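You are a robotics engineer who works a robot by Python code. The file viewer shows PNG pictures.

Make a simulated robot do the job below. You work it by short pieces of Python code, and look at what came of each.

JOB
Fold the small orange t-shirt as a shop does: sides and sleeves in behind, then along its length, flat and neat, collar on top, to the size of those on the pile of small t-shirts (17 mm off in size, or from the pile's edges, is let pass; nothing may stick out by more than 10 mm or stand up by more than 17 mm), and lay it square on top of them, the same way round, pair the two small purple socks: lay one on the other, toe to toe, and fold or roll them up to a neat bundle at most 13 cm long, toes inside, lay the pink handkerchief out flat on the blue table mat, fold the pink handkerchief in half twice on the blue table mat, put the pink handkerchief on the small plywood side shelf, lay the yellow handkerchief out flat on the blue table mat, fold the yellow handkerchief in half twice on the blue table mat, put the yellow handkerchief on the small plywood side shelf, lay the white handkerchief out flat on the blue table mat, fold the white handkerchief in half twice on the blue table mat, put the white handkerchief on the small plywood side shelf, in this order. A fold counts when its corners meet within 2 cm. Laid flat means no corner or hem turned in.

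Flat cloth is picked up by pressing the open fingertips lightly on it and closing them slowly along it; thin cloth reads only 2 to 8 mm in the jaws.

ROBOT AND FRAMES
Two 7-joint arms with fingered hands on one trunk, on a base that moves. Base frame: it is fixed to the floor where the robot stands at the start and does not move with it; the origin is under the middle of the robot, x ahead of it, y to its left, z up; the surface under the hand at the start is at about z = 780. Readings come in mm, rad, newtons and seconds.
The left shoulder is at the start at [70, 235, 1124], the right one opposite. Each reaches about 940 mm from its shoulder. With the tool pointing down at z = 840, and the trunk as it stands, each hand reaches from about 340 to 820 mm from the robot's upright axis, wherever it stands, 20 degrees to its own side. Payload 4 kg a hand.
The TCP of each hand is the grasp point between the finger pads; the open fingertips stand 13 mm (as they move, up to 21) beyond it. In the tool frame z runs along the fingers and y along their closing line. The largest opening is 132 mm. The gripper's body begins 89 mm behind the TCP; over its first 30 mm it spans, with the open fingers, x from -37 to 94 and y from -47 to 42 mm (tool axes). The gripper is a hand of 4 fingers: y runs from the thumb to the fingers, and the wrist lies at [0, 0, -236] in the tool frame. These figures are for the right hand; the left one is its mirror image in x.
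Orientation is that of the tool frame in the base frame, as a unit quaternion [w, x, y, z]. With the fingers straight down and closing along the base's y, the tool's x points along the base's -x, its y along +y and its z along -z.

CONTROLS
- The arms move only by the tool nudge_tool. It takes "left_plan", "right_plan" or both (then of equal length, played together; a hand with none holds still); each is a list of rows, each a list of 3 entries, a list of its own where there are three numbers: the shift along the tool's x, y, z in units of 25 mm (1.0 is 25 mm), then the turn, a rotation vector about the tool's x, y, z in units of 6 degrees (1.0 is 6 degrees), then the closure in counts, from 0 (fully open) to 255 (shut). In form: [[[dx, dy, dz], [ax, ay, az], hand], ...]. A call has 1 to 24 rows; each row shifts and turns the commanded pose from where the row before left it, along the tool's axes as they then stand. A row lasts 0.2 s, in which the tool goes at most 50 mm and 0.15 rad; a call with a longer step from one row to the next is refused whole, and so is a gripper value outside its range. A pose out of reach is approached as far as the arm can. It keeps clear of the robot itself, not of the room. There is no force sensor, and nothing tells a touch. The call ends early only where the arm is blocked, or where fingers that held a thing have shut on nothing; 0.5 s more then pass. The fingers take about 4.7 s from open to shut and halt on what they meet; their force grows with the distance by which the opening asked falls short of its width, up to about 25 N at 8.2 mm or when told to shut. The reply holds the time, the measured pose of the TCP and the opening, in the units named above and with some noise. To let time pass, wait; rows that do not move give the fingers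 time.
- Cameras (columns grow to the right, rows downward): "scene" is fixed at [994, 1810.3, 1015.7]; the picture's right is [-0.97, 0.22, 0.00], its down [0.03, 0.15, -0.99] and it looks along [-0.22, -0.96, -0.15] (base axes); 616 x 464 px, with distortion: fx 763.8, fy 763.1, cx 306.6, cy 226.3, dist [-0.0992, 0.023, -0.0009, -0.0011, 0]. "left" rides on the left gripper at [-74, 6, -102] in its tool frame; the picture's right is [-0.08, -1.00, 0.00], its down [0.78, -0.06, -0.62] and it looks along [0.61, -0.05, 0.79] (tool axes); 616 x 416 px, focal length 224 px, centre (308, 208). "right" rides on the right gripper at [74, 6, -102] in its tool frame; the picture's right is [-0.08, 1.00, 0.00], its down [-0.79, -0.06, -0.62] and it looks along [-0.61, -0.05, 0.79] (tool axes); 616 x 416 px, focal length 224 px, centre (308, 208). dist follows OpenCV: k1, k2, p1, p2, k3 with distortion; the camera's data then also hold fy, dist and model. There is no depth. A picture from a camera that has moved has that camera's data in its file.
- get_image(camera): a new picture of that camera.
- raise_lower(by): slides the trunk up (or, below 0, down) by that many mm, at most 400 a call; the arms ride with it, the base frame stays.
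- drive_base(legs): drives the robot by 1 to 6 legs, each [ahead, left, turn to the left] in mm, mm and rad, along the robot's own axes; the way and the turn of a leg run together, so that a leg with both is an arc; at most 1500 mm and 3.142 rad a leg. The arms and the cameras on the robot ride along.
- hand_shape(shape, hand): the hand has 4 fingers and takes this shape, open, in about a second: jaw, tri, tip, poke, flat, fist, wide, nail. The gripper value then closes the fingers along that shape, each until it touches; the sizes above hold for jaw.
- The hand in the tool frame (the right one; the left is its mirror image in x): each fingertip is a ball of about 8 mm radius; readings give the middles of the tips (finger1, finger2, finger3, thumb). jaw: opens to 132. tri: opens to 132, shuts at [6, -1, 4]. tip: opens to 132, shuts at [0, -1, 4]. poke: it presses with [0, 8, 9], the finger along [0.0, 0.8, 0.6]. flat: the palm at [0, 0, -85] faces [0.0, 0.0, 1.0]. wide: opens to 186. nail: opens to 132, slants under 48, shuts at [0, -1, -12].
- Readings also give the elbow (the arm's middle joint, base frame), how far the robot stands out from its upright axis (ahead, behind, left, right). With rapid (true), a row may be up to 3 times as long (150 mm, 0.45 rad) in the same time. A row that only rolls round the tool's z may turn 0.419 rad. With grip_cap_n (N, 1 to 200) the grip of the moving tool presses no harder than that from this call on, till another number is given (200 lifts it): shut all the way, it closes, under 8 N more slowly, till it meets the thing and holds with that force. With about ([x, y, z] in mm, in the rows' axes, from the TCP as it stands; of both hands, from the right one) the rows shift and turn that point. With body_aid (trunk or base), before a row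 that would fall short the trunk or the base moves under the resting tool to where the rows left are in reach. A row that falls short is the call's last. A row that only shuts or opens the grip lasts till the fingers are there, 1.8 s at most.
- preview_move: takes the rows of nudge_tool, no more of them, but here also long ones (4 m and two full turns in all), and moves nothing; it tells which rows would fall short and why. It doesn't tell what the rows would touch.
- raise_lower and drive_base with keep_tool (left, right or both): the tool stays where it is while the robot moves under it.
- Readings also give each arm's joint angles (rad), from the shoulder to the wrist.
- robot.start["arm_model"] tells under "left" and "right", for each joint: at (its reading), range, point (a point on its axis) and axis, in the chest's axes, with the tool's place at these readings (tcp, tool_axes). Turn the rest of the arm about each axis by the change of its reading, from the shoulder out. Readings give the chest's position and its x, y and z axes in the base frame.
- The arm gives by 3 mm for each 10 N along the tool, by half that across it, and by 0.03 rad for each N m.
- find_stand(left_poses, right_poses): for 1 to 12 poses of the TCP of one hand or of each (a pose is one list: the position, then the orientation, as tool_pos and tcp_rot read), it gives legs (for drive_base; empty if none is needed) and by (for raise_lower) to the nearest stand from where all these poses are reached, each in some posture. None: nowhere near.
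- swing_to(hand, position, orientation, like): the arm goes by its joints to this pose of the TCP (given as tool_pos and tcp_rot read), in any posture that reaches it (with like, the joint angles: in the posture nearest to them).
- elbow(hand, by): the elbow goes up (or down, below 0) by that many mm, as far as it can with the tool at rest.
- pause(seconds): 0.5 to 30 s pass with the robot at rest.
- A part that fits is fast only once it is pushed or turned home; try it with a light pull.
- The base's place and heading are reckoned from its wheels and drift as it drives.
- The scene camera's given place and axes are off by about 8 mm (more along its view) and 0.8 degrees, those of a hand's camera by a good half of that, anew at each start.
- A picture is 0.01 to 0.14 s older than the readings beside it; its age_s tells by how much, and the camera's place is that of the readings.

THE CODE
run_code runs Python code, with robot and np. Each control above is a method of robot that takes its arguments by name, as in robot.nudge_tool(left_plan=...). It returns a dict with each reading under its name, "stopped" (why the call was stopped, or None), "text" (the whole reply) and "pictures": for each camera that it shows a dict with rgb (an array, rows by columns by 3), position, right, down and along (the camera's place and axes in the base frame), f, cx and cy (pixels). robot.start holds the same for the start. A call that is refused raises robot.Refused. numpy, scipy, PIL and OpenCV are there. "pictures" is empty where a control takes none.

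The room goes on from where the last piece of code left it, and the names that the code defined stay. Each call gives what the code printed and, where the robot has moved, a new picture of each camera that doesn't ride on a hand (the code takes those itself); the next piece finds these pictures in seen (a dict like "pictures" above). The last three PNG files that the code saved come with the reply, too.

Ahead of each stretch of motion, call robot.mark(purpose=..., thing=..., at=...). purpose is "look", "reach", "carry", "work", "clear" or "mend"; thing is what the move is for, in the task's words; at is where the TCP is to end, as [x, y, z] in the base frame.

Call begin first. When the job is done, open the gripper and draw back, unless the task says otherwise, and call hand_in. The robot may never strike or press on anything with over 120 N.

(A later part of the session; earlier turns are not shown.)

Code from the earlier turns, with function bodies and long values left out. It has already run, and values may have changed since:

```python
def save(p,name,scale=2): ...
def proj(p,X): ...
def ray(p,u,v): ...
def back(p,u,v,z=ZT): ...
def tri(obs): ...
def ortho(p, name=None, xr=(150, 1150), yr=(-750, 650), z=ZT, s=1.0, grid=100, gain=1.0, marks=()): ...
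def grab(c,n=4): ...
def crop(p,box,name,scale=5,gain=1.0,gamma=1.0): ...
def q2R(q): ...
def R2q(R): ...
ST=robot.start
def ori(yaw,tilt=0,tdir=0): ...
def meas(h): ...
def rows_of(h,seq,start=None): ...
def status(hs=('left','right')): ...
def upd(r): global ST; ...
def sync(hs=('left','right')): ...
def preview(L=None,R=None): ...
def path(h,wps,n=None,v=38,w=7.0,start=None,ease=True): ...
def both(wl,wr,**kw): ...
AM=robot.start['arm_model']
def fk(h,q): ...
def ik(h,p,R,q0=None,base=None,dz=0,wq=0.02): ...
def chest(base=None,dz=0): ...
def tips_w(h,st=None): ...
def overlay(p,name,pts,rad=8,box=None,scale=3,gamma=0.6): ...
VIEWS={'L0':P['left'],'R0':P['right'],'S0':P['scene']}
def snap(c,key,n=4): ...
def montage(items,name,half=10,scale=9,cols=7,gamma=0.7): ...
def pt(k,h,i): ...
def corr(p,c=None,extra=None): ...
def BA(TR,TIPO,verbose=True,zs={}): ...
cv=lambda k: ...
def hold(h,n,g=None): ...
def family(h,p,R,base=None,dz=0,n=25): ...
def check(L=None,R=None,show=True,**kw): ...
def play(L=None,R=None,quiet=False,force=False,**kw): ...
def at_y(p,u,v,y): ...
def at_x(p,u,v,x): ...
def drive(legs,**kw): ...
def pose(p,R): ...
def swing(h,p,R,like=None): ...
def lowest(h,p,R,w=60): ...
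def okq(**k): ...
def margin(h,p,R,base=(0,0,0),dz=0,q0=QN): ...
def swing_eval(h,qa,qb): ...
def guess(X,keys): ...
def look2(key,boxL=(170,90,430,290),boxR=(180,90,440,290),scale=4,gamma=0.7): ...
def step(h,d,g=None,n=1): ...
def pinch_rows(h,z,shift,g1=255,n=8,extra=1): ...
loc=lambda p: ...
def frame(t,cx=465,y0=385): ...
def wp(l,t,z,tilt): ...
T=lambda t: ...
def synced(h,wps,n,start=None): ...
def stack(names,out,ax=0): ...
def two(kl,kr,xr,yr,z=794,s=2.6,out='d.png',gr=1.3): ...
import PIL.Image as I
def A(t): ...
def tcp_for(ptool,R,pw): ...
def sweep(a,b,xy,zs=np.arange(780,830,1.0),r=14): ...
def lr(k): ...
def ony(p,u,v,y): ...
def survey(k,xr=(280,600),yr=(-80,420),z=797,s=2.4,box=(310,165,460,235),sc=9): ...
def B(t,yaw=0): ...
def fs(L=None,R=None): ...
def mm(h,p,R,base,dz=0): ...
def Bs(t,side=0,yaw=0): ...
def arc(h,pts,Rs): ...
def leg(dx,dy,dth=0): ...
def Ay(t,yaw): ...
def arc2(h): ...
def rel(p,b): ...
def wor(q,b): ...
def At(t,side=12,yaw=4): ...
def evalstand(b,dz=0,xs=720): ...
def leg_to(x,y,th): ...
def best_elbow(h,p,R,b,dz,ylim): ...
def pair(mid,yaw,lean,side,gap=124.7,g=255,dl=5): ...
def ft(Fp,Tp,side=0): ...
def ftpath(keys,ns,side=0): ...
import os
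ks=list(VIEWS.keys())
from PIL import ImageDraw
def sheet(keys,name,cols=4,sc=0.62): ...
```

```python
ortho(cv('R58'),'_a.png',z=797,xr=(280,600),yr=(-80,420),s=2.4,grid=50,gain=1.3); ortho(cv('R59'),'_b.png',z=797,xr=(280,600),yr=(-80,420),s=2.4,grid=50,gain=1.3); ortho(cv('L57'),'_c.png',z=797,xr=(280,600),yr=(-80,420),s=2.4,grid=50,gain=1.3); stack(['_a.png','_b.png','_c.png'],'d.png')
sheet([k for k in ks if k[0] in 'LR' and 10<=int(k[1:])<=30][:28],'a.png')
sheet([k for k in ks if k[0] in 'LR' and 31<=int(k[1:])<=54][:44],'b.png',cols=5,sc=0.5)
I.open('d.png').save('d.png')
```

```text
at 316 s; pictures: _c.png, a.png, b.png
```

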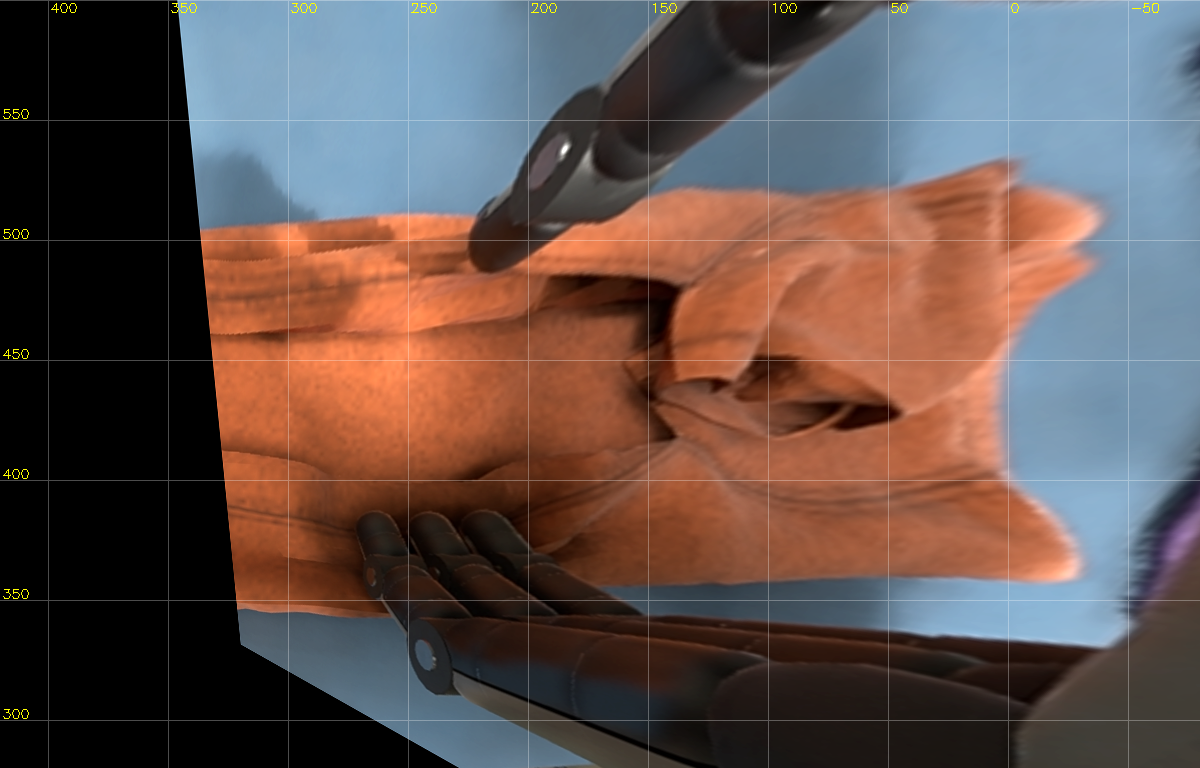

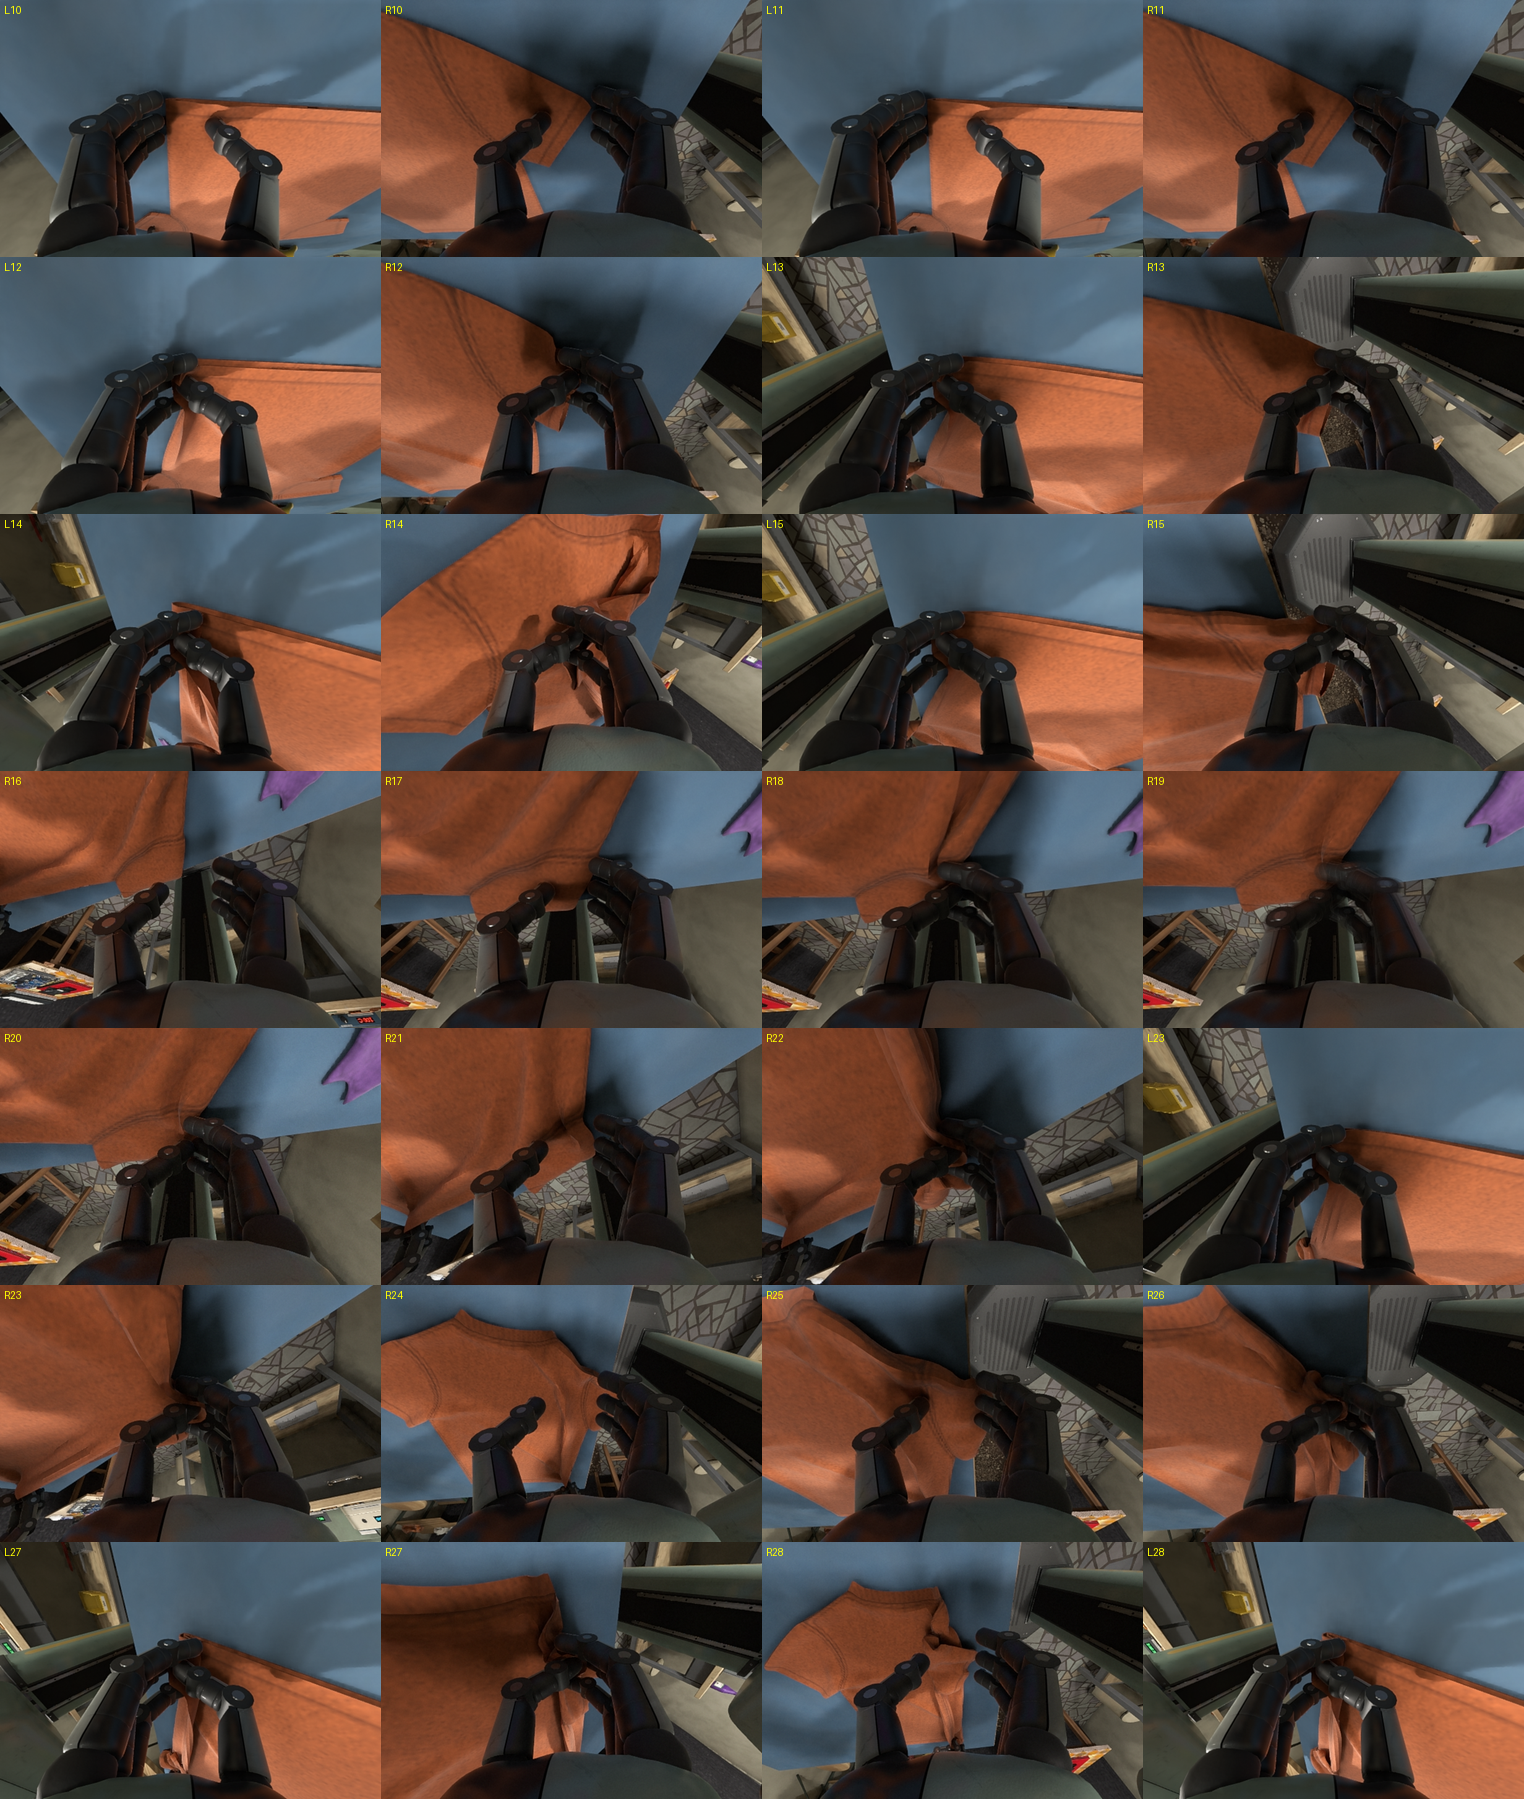

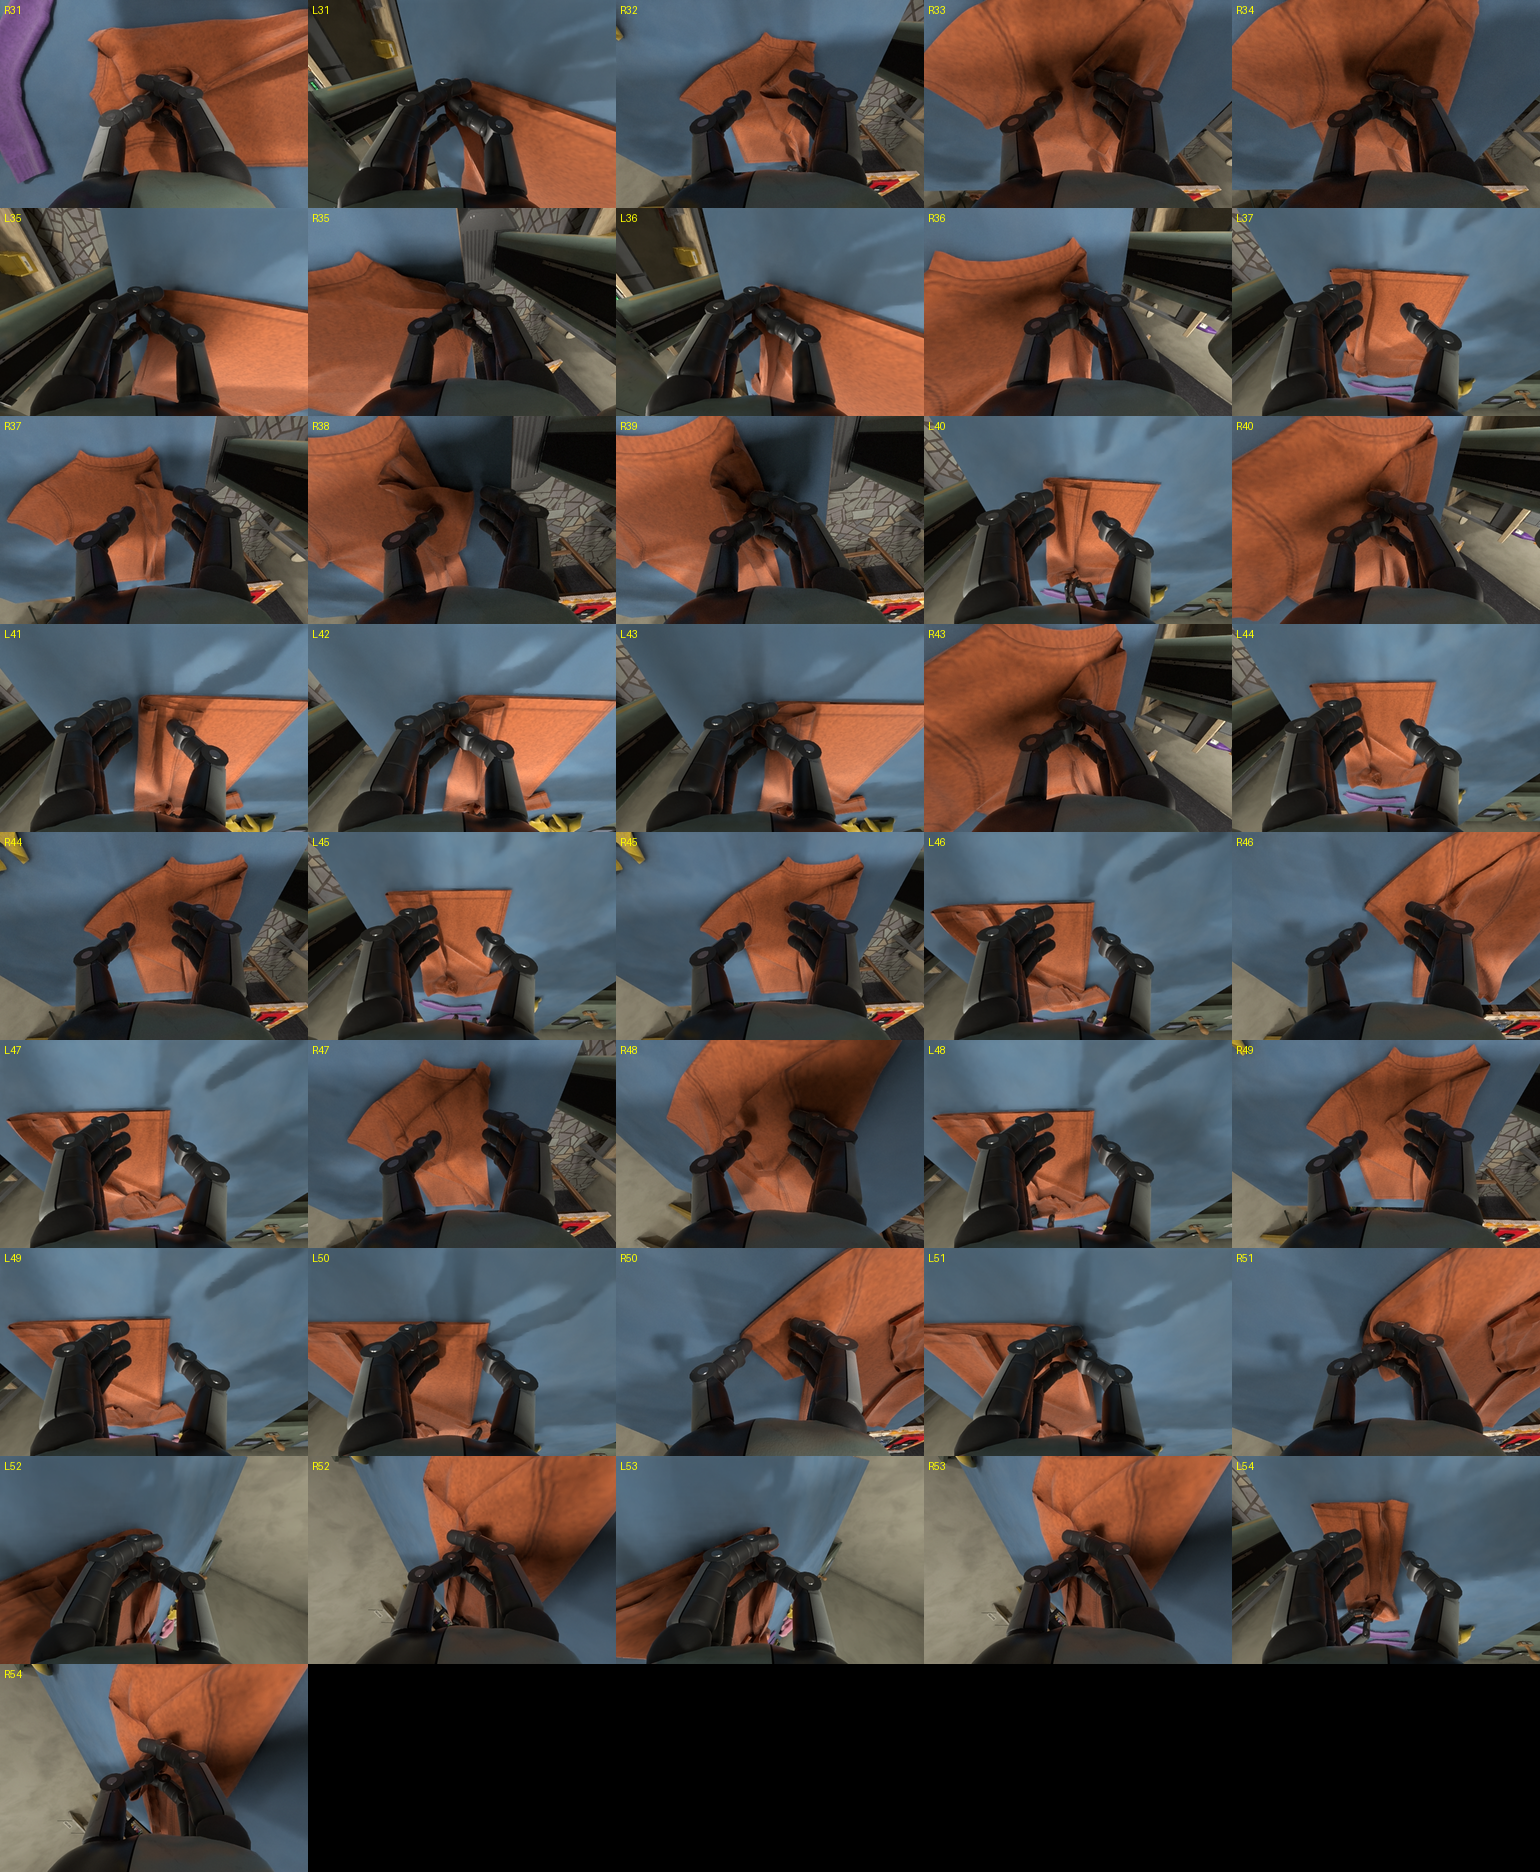

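```python
ortho(cv('R58'),'_a.png',z=797,xr=(280,600),yr=(-80,470),s=2.2,grid=50,gain=1.3); ortho(cv('L58'),'_b.png',z=797,xr=(280,600),yr=(-80,470),s=2.2,grid=50,gain=1.3); ortho(cv('R59'),'_c.png',z=797,xr=(280,600),yr=(-80,470),s=2.2,grid=50,gain=1.3); stack(['_a.png','_b.png','_c.png'],'e.png')
ortho(cv('L0'),'_a.png',z=787,xr=(250,850),yr=(-150,500),s=1.5,grid=50,gain=1.2); ortho(cv('L7'),'_b.png',z=787,xr=(250,850),yr=(-150,500),s=1.5,grid=50,gain=1.2); stack(['_a.png','_b.png'],'f.png')
for k in ['S58','S67']:
    crop(VIEWS[k],(310,165,460,235),'_%s.png'%k,scale=8,gamma=0.6)
stack(['_S58.png','_S67.png'],'g.png')
import shutil
for n in 'efg': I.open(n+'.png').convert('RGB').save(n+'2.png')
```

```text
at 316 s; pictures: g.png, f2.png, g2.png
```

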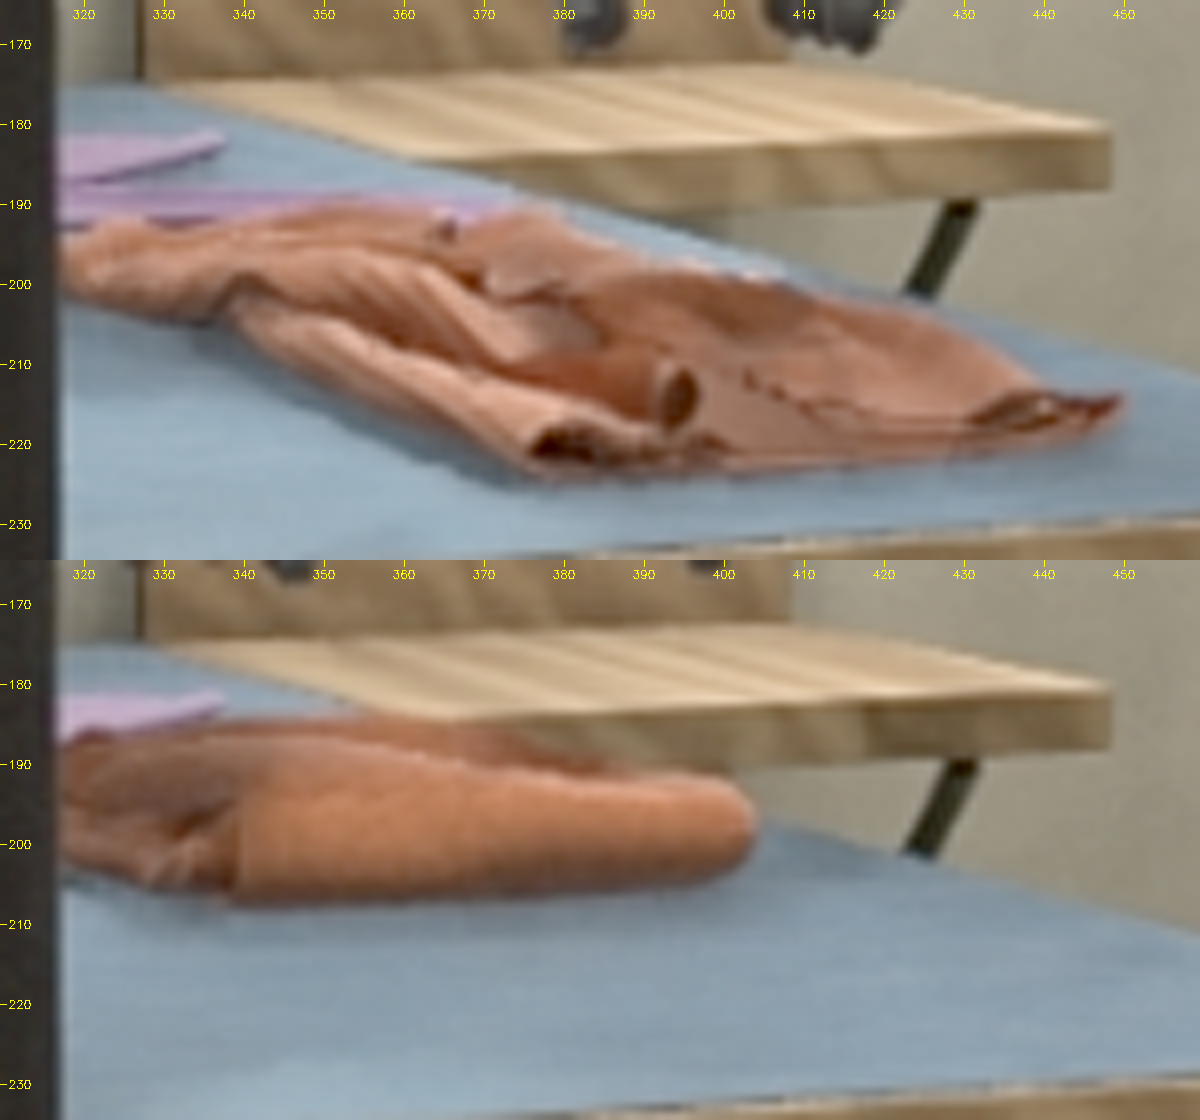

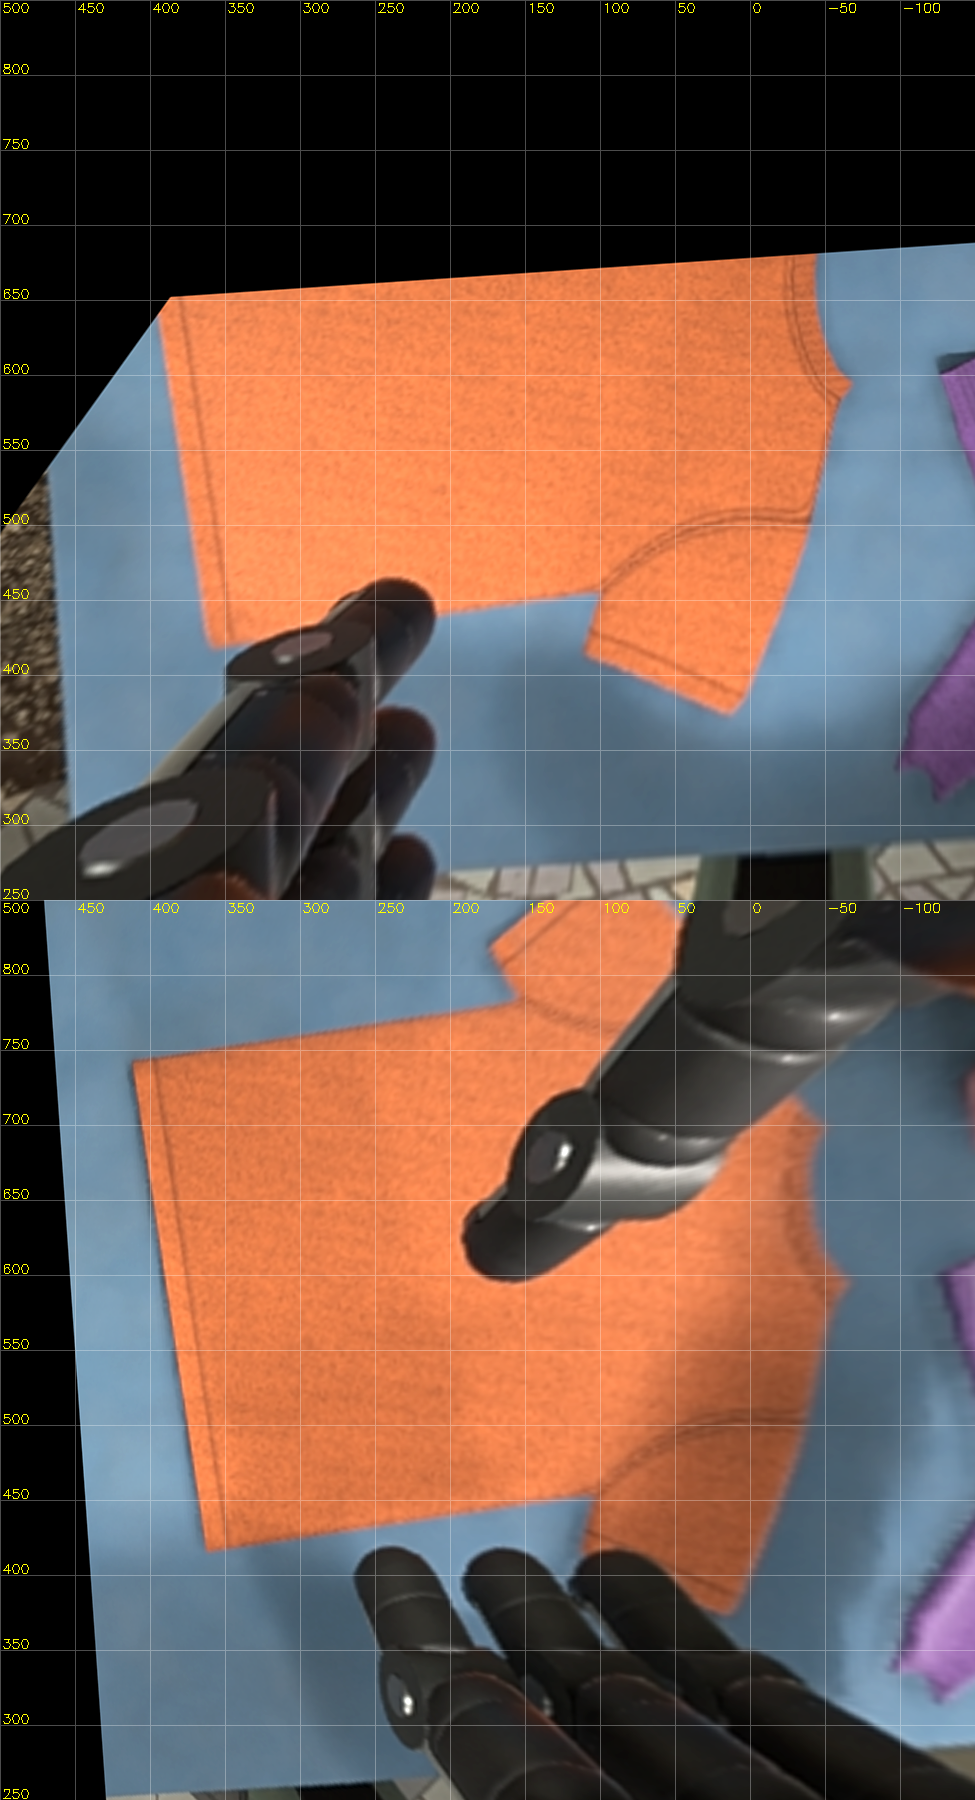

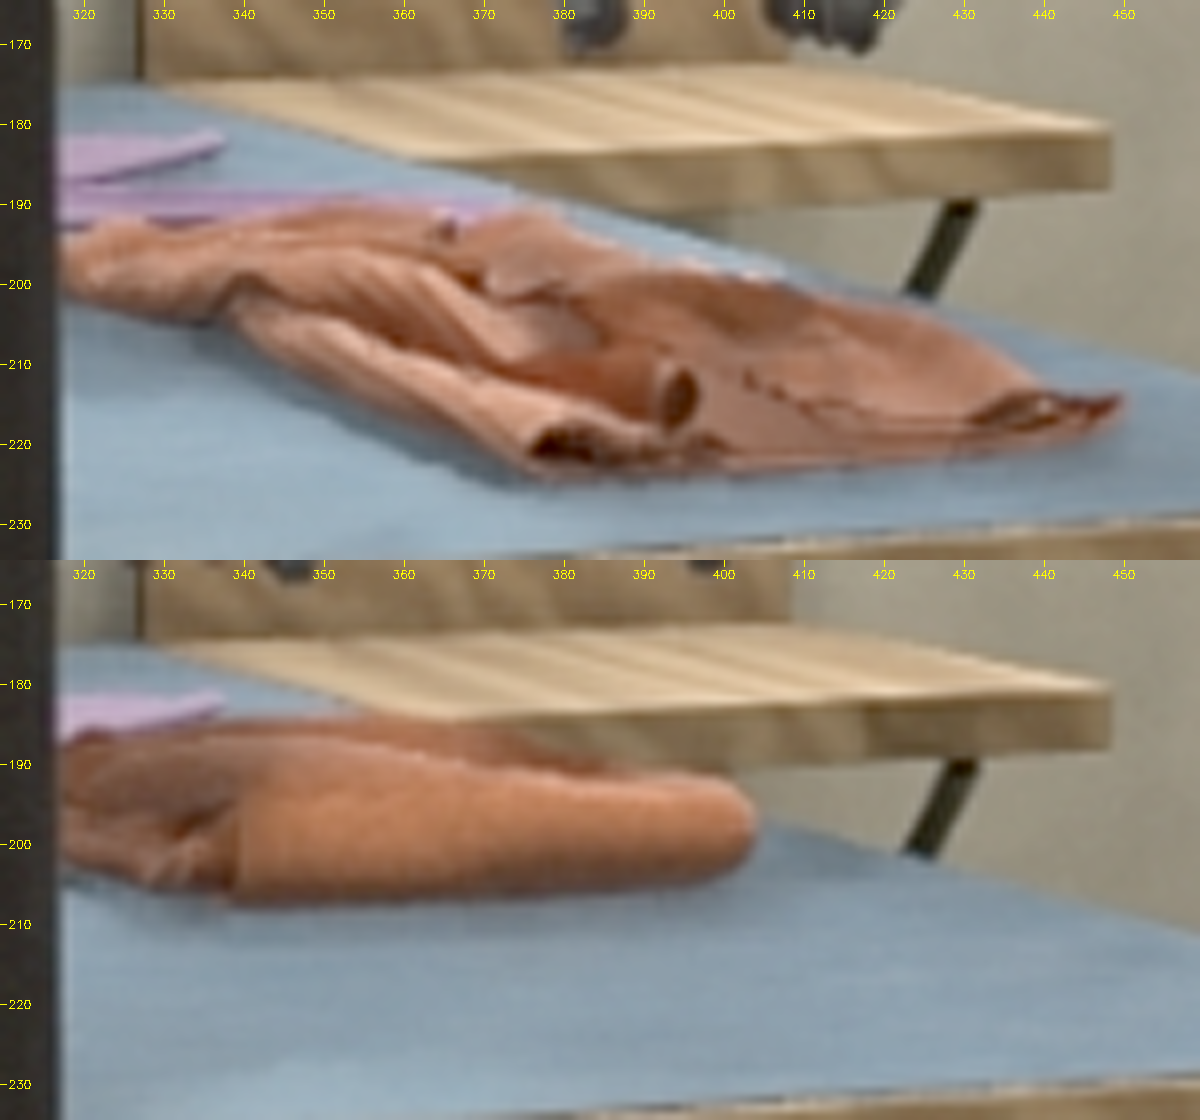

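```python
print(AM['right']['range'])
print({k:v for k,v in ST.items() if 'stands' in k or 'trunk' in k})
for b in [(53,-4,-0.659),(68,-50,-0.5),(70,-80,-0.5),(72,-110,-0.5)]:
  for dz in (0,70):
    out=[]
    for (x,z,t) in [(635,850,0),(635,850,5),(700,850,15),(470,900,0),(290,800,0)]:
        out.append((mm('left',(x,-415,z),At(t,8,4),b,dz),)+best_elbow('right',(x,-539,z),At(t,3,4),b,dz,-560))
    print(b,dz,[(o[0],o[1],int(o[2][1])) for o in out])
```

```text
[[-1.15192, 2.96706], [-0.40143, 2.56563], [-2.56563, 2.56563], [0.03491, 2.51327], [-1.46608, 1.46608], [-2.00713, 2.00713], [-3.00197, 3.00197]]
{'trunk travel left (down, up)': [-674.0, 266.0], 'stands out': [740.0, 290.0, 300.0, 420.0]}
(53, -4, -0.659) 0 [(0.35, -0.52, -372), (0.35, -0.31, -376), (0.32, -0.43, -373), (0.35, 0.33, -494), (0.16, 0.05, -560)]
(53, -4, -0.659) 70 [(0.32, -0.6, -371), (0.35, -0.4, -374), (0.26, -0.54, -371), (0.37, 0.35, -500), (0.16, 0.01, -560)]
(68, -50, -0.5) 0 [(0.27, 0.13, -419), (0.29, 0.35, -473), (0.24, 0.41, -444), (0.31, 0.19, -560), (0.06, -0.43, -602)]
(68, -50, -0.5) 70 [(0.23, 0.0, -410), (0.26, 0.35, -459), (0.18, 0.27, -423), (0.3, 0.13, -560), (0.07, -0.44, -604)]
(70, -80, -0.5) 0 [(0.35, 0.27, -461), (0.35, 0.35, -506), (0.35, 0.4, -488), (0.35, 0.05, -560), (0.12, -0.6, -603)]
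(70, -80, -0.5) 70 [(0.37, 0.22, -436), (0.38, 0.38, -495), (0.35, 0.38, -464), (0.36, 0.0, -561), (0.13, -0.61, -607)]
(72, -110, -0.5) 0 [(0.38, 0.29, -495), (0.36, 0.35, -534), (0.35, 0.41, -522), (0.35, -0.04, -563), (0.16, -0.71, -598)]
(72, -110, -0.5) 70 [(0.47, 0.32, -479), (0.45, 0.39, -525), (0.41, 0.42, -506), (0.35, -0.11, -568), (0.18, -0.73, -604)]
at 316 s; pictures: none, as the robot has not moved
```

```python
robot.mark(purpose='mend',thing='small orange t-shirt',at=[622,-408,915])
drive([leg_to(68,-62,-0.5)])
b=ST['robot x, y, heading']
wl=[((622,-400,920),At(3,7,4),170)]; wr=[((600,-520,965),At(3,3,-20),170),((636,-535,920),At(3,2,4),170)]
L,R=both(wl,wr)
print(len(L),okq(L=L,R=R)); check(L=L,R=R)
```

```text
['robot x, y, heading: [71.3, -67.4, -0.502]', 'stands out: [740.0, 290.0, 300.0, 420.0]']
left pos [ 655.3 -423.2  924.8] err [0. 0. 0.] rot err deg [0. 0. 0.] w 61.9 g 135 
   q [1.824, -0.061, -1.972, 0.983, -1.19, 0.295, -1.349] elbow [517.1, -101.0, 1269.1] 
   tips [[-22.7, 38.9, 4.6], [-0.1, 37.9, 5.3], [23.1, 38.1, 6.0], [-0.2, -40.9, 3.8]]
right pos [ 539.4 -471.8 1008.6] err [0. 0. 0.] rot err deg [0. 0. 0.] w 43.4 g 170 
   q [2.133, 0.389, -2.061, 1.56, -1.251, 0.436, 0.305] elbow [221.3, -540.1, 1358.8] 
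   tips [[22.8, 30.6, 5.3], [0.1, 30.5, 4.6], [-22.6, 29.3, 4.7], [0.3, -32.2, 3.7]]
t 317.4 base [71.3, -67.4, -0.502] chest [83.2, -68.4, 1196.8] stopped None
15 True
every row is in reach
at 317 s; pictures: scene
```

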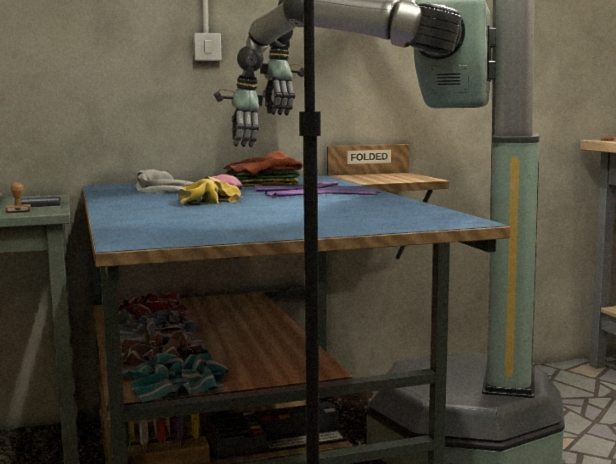

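```python
snap('left','L83',n=6);snap('right','R83',n=6)
ortho(cv('L83'),'_a.png',z=840,xr=(430,760),yr=(-680,-330),s=2.6,grid=50); ortho(cv('R83'),'_b.png',z=784,xr=(430,760),yr=(-680,-330),s=2.6,grid=50,gain=1.2); stack(['_a.png','_b.png'],'d.png')
```

```text
at 317 s; pictures: _a.png, _b.png, d.png
```

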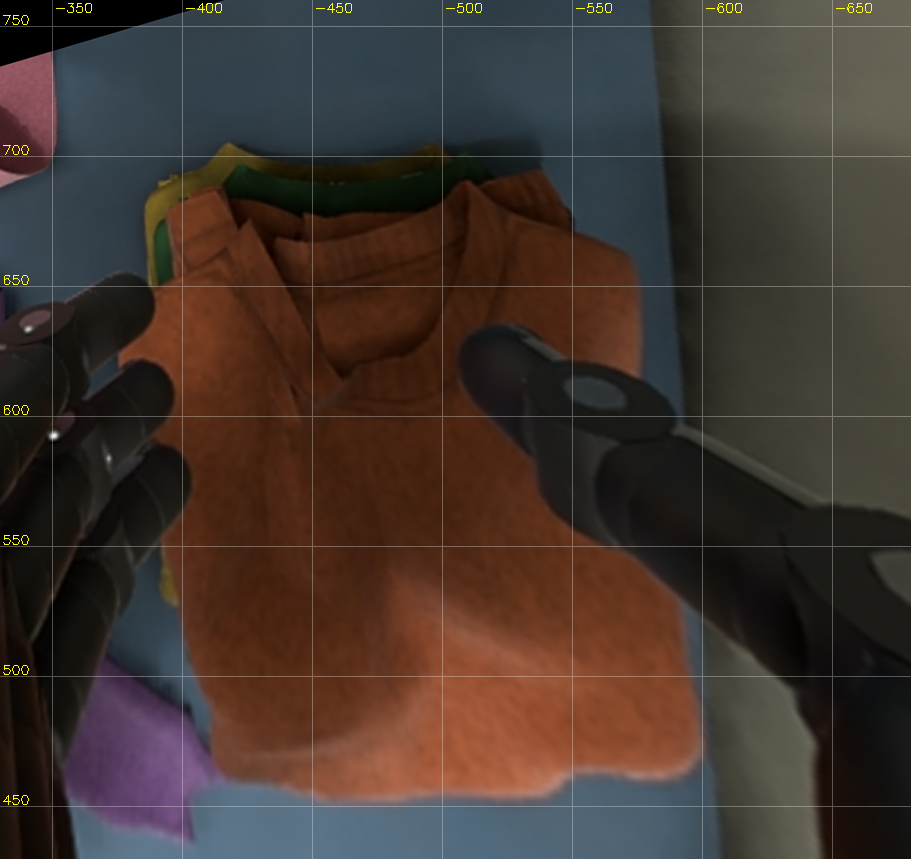

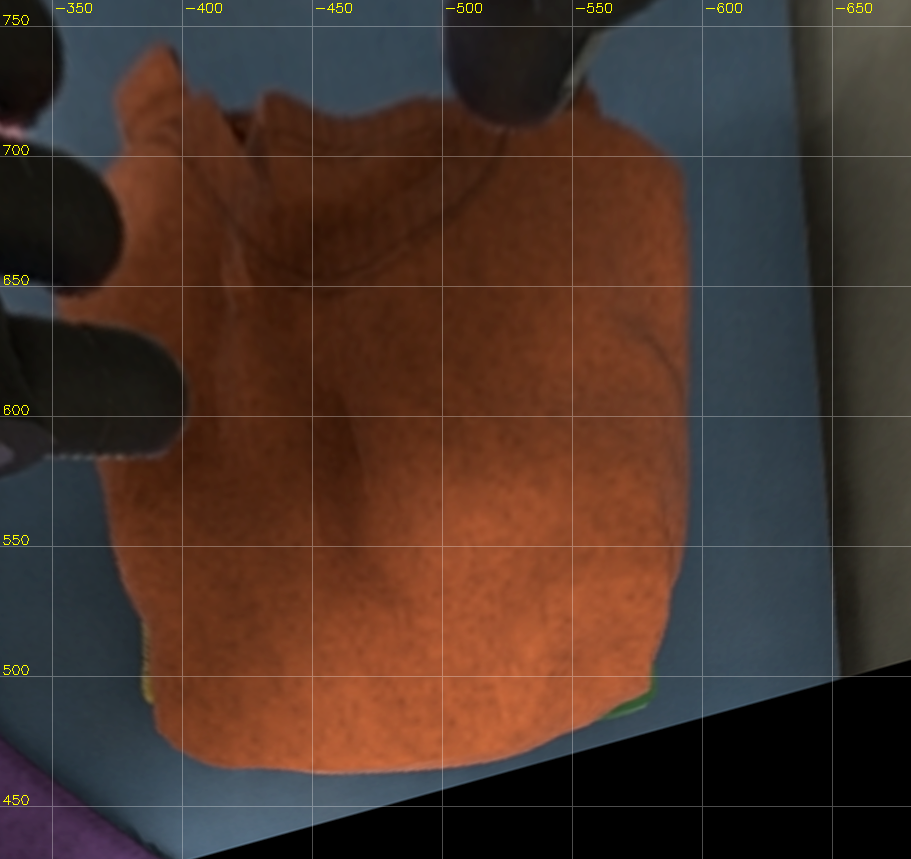

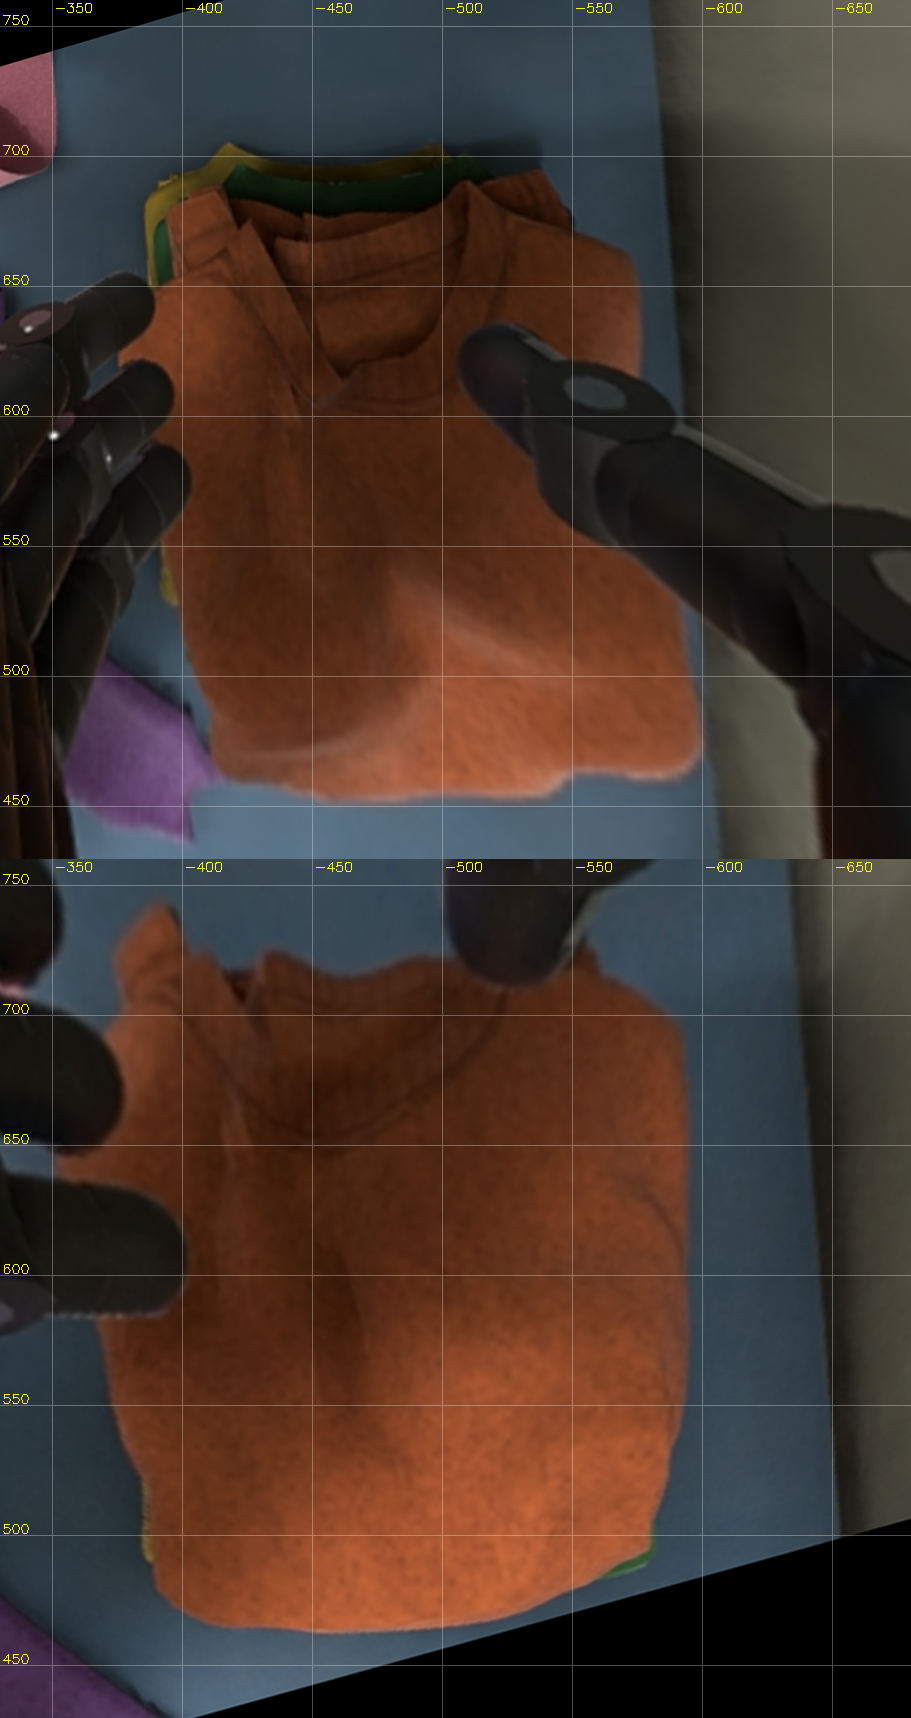

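```python
robot.mark(purpose='mend',thing='small orange t-shirt',at=[622,-405,890])
wl=[((622,-405,890),At(1,6,4),170)]; wr=[((600,-520,950),At(3,3,-20),170),((637,-533,890),At(1,2,4),170)]
L,R=both(wl,wr); play(L=L,R=R)
snap('left','L84',n=6);snap('right','R84',n=6);lr('84')
snap('scene','S84',n=12); crop(VIEWS['S84'],(190,120,330,200),'s.png',9,gamma=0.6)
print(tips_w('left'),tips_w('right'))
```

```text
left pos [ 621.9 -404.6  890.5] err [-0.1  0.4  0.5] rot err deg [-0.1 -0.  -0.4] w 44.1 g 170 
   q [1.745, -0.042, -1.906, 1.0, -1.264, 0.298, 0.073] elbow [524.0, -98.0, 1245.0] 
   tips [[-23.7, 29.7, 5.9], [0.1, 29.2, 3.9], [23.1, 29.4, 5.9], [0.3, -32.3, 2.5]]
right pos [ 637.  -532.2  890.4] err [0.  0.8 0.4] rot err deg [0.  0.4 0.1] w 43.4 g 170 
   q [1.796, -0.002, -2.367, 0.723, -1.147, 0.695, -1.344] elbow [330.8, -453.0, 1249.8] 
   tips [[22.8, 30.6, 5.3], [0.1, 30.5, 4.6], [-22.6, 29.3, 4.7], [0.3, -32.2, 3.7]]
t 321.4 base [71.4, -67.5, -0.502] chest [83.8, -68.1, 1196.4] stopped None
[[ 590.9 -383.6  881.6]
 [ 592.9 -407.   886.1]
 [ 594.2 -430.   886.6]
 [ 654.2 -403.1  888.6]] [[ 608.2 -557.3  885.6]
 [ 606.6 -534.7  885.5]
 [ 606.2 -511.9  884.6]
 [ 669.2 -530.3  887. ]]
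at 321 s; pictures: scene, lr.png, s.png
```

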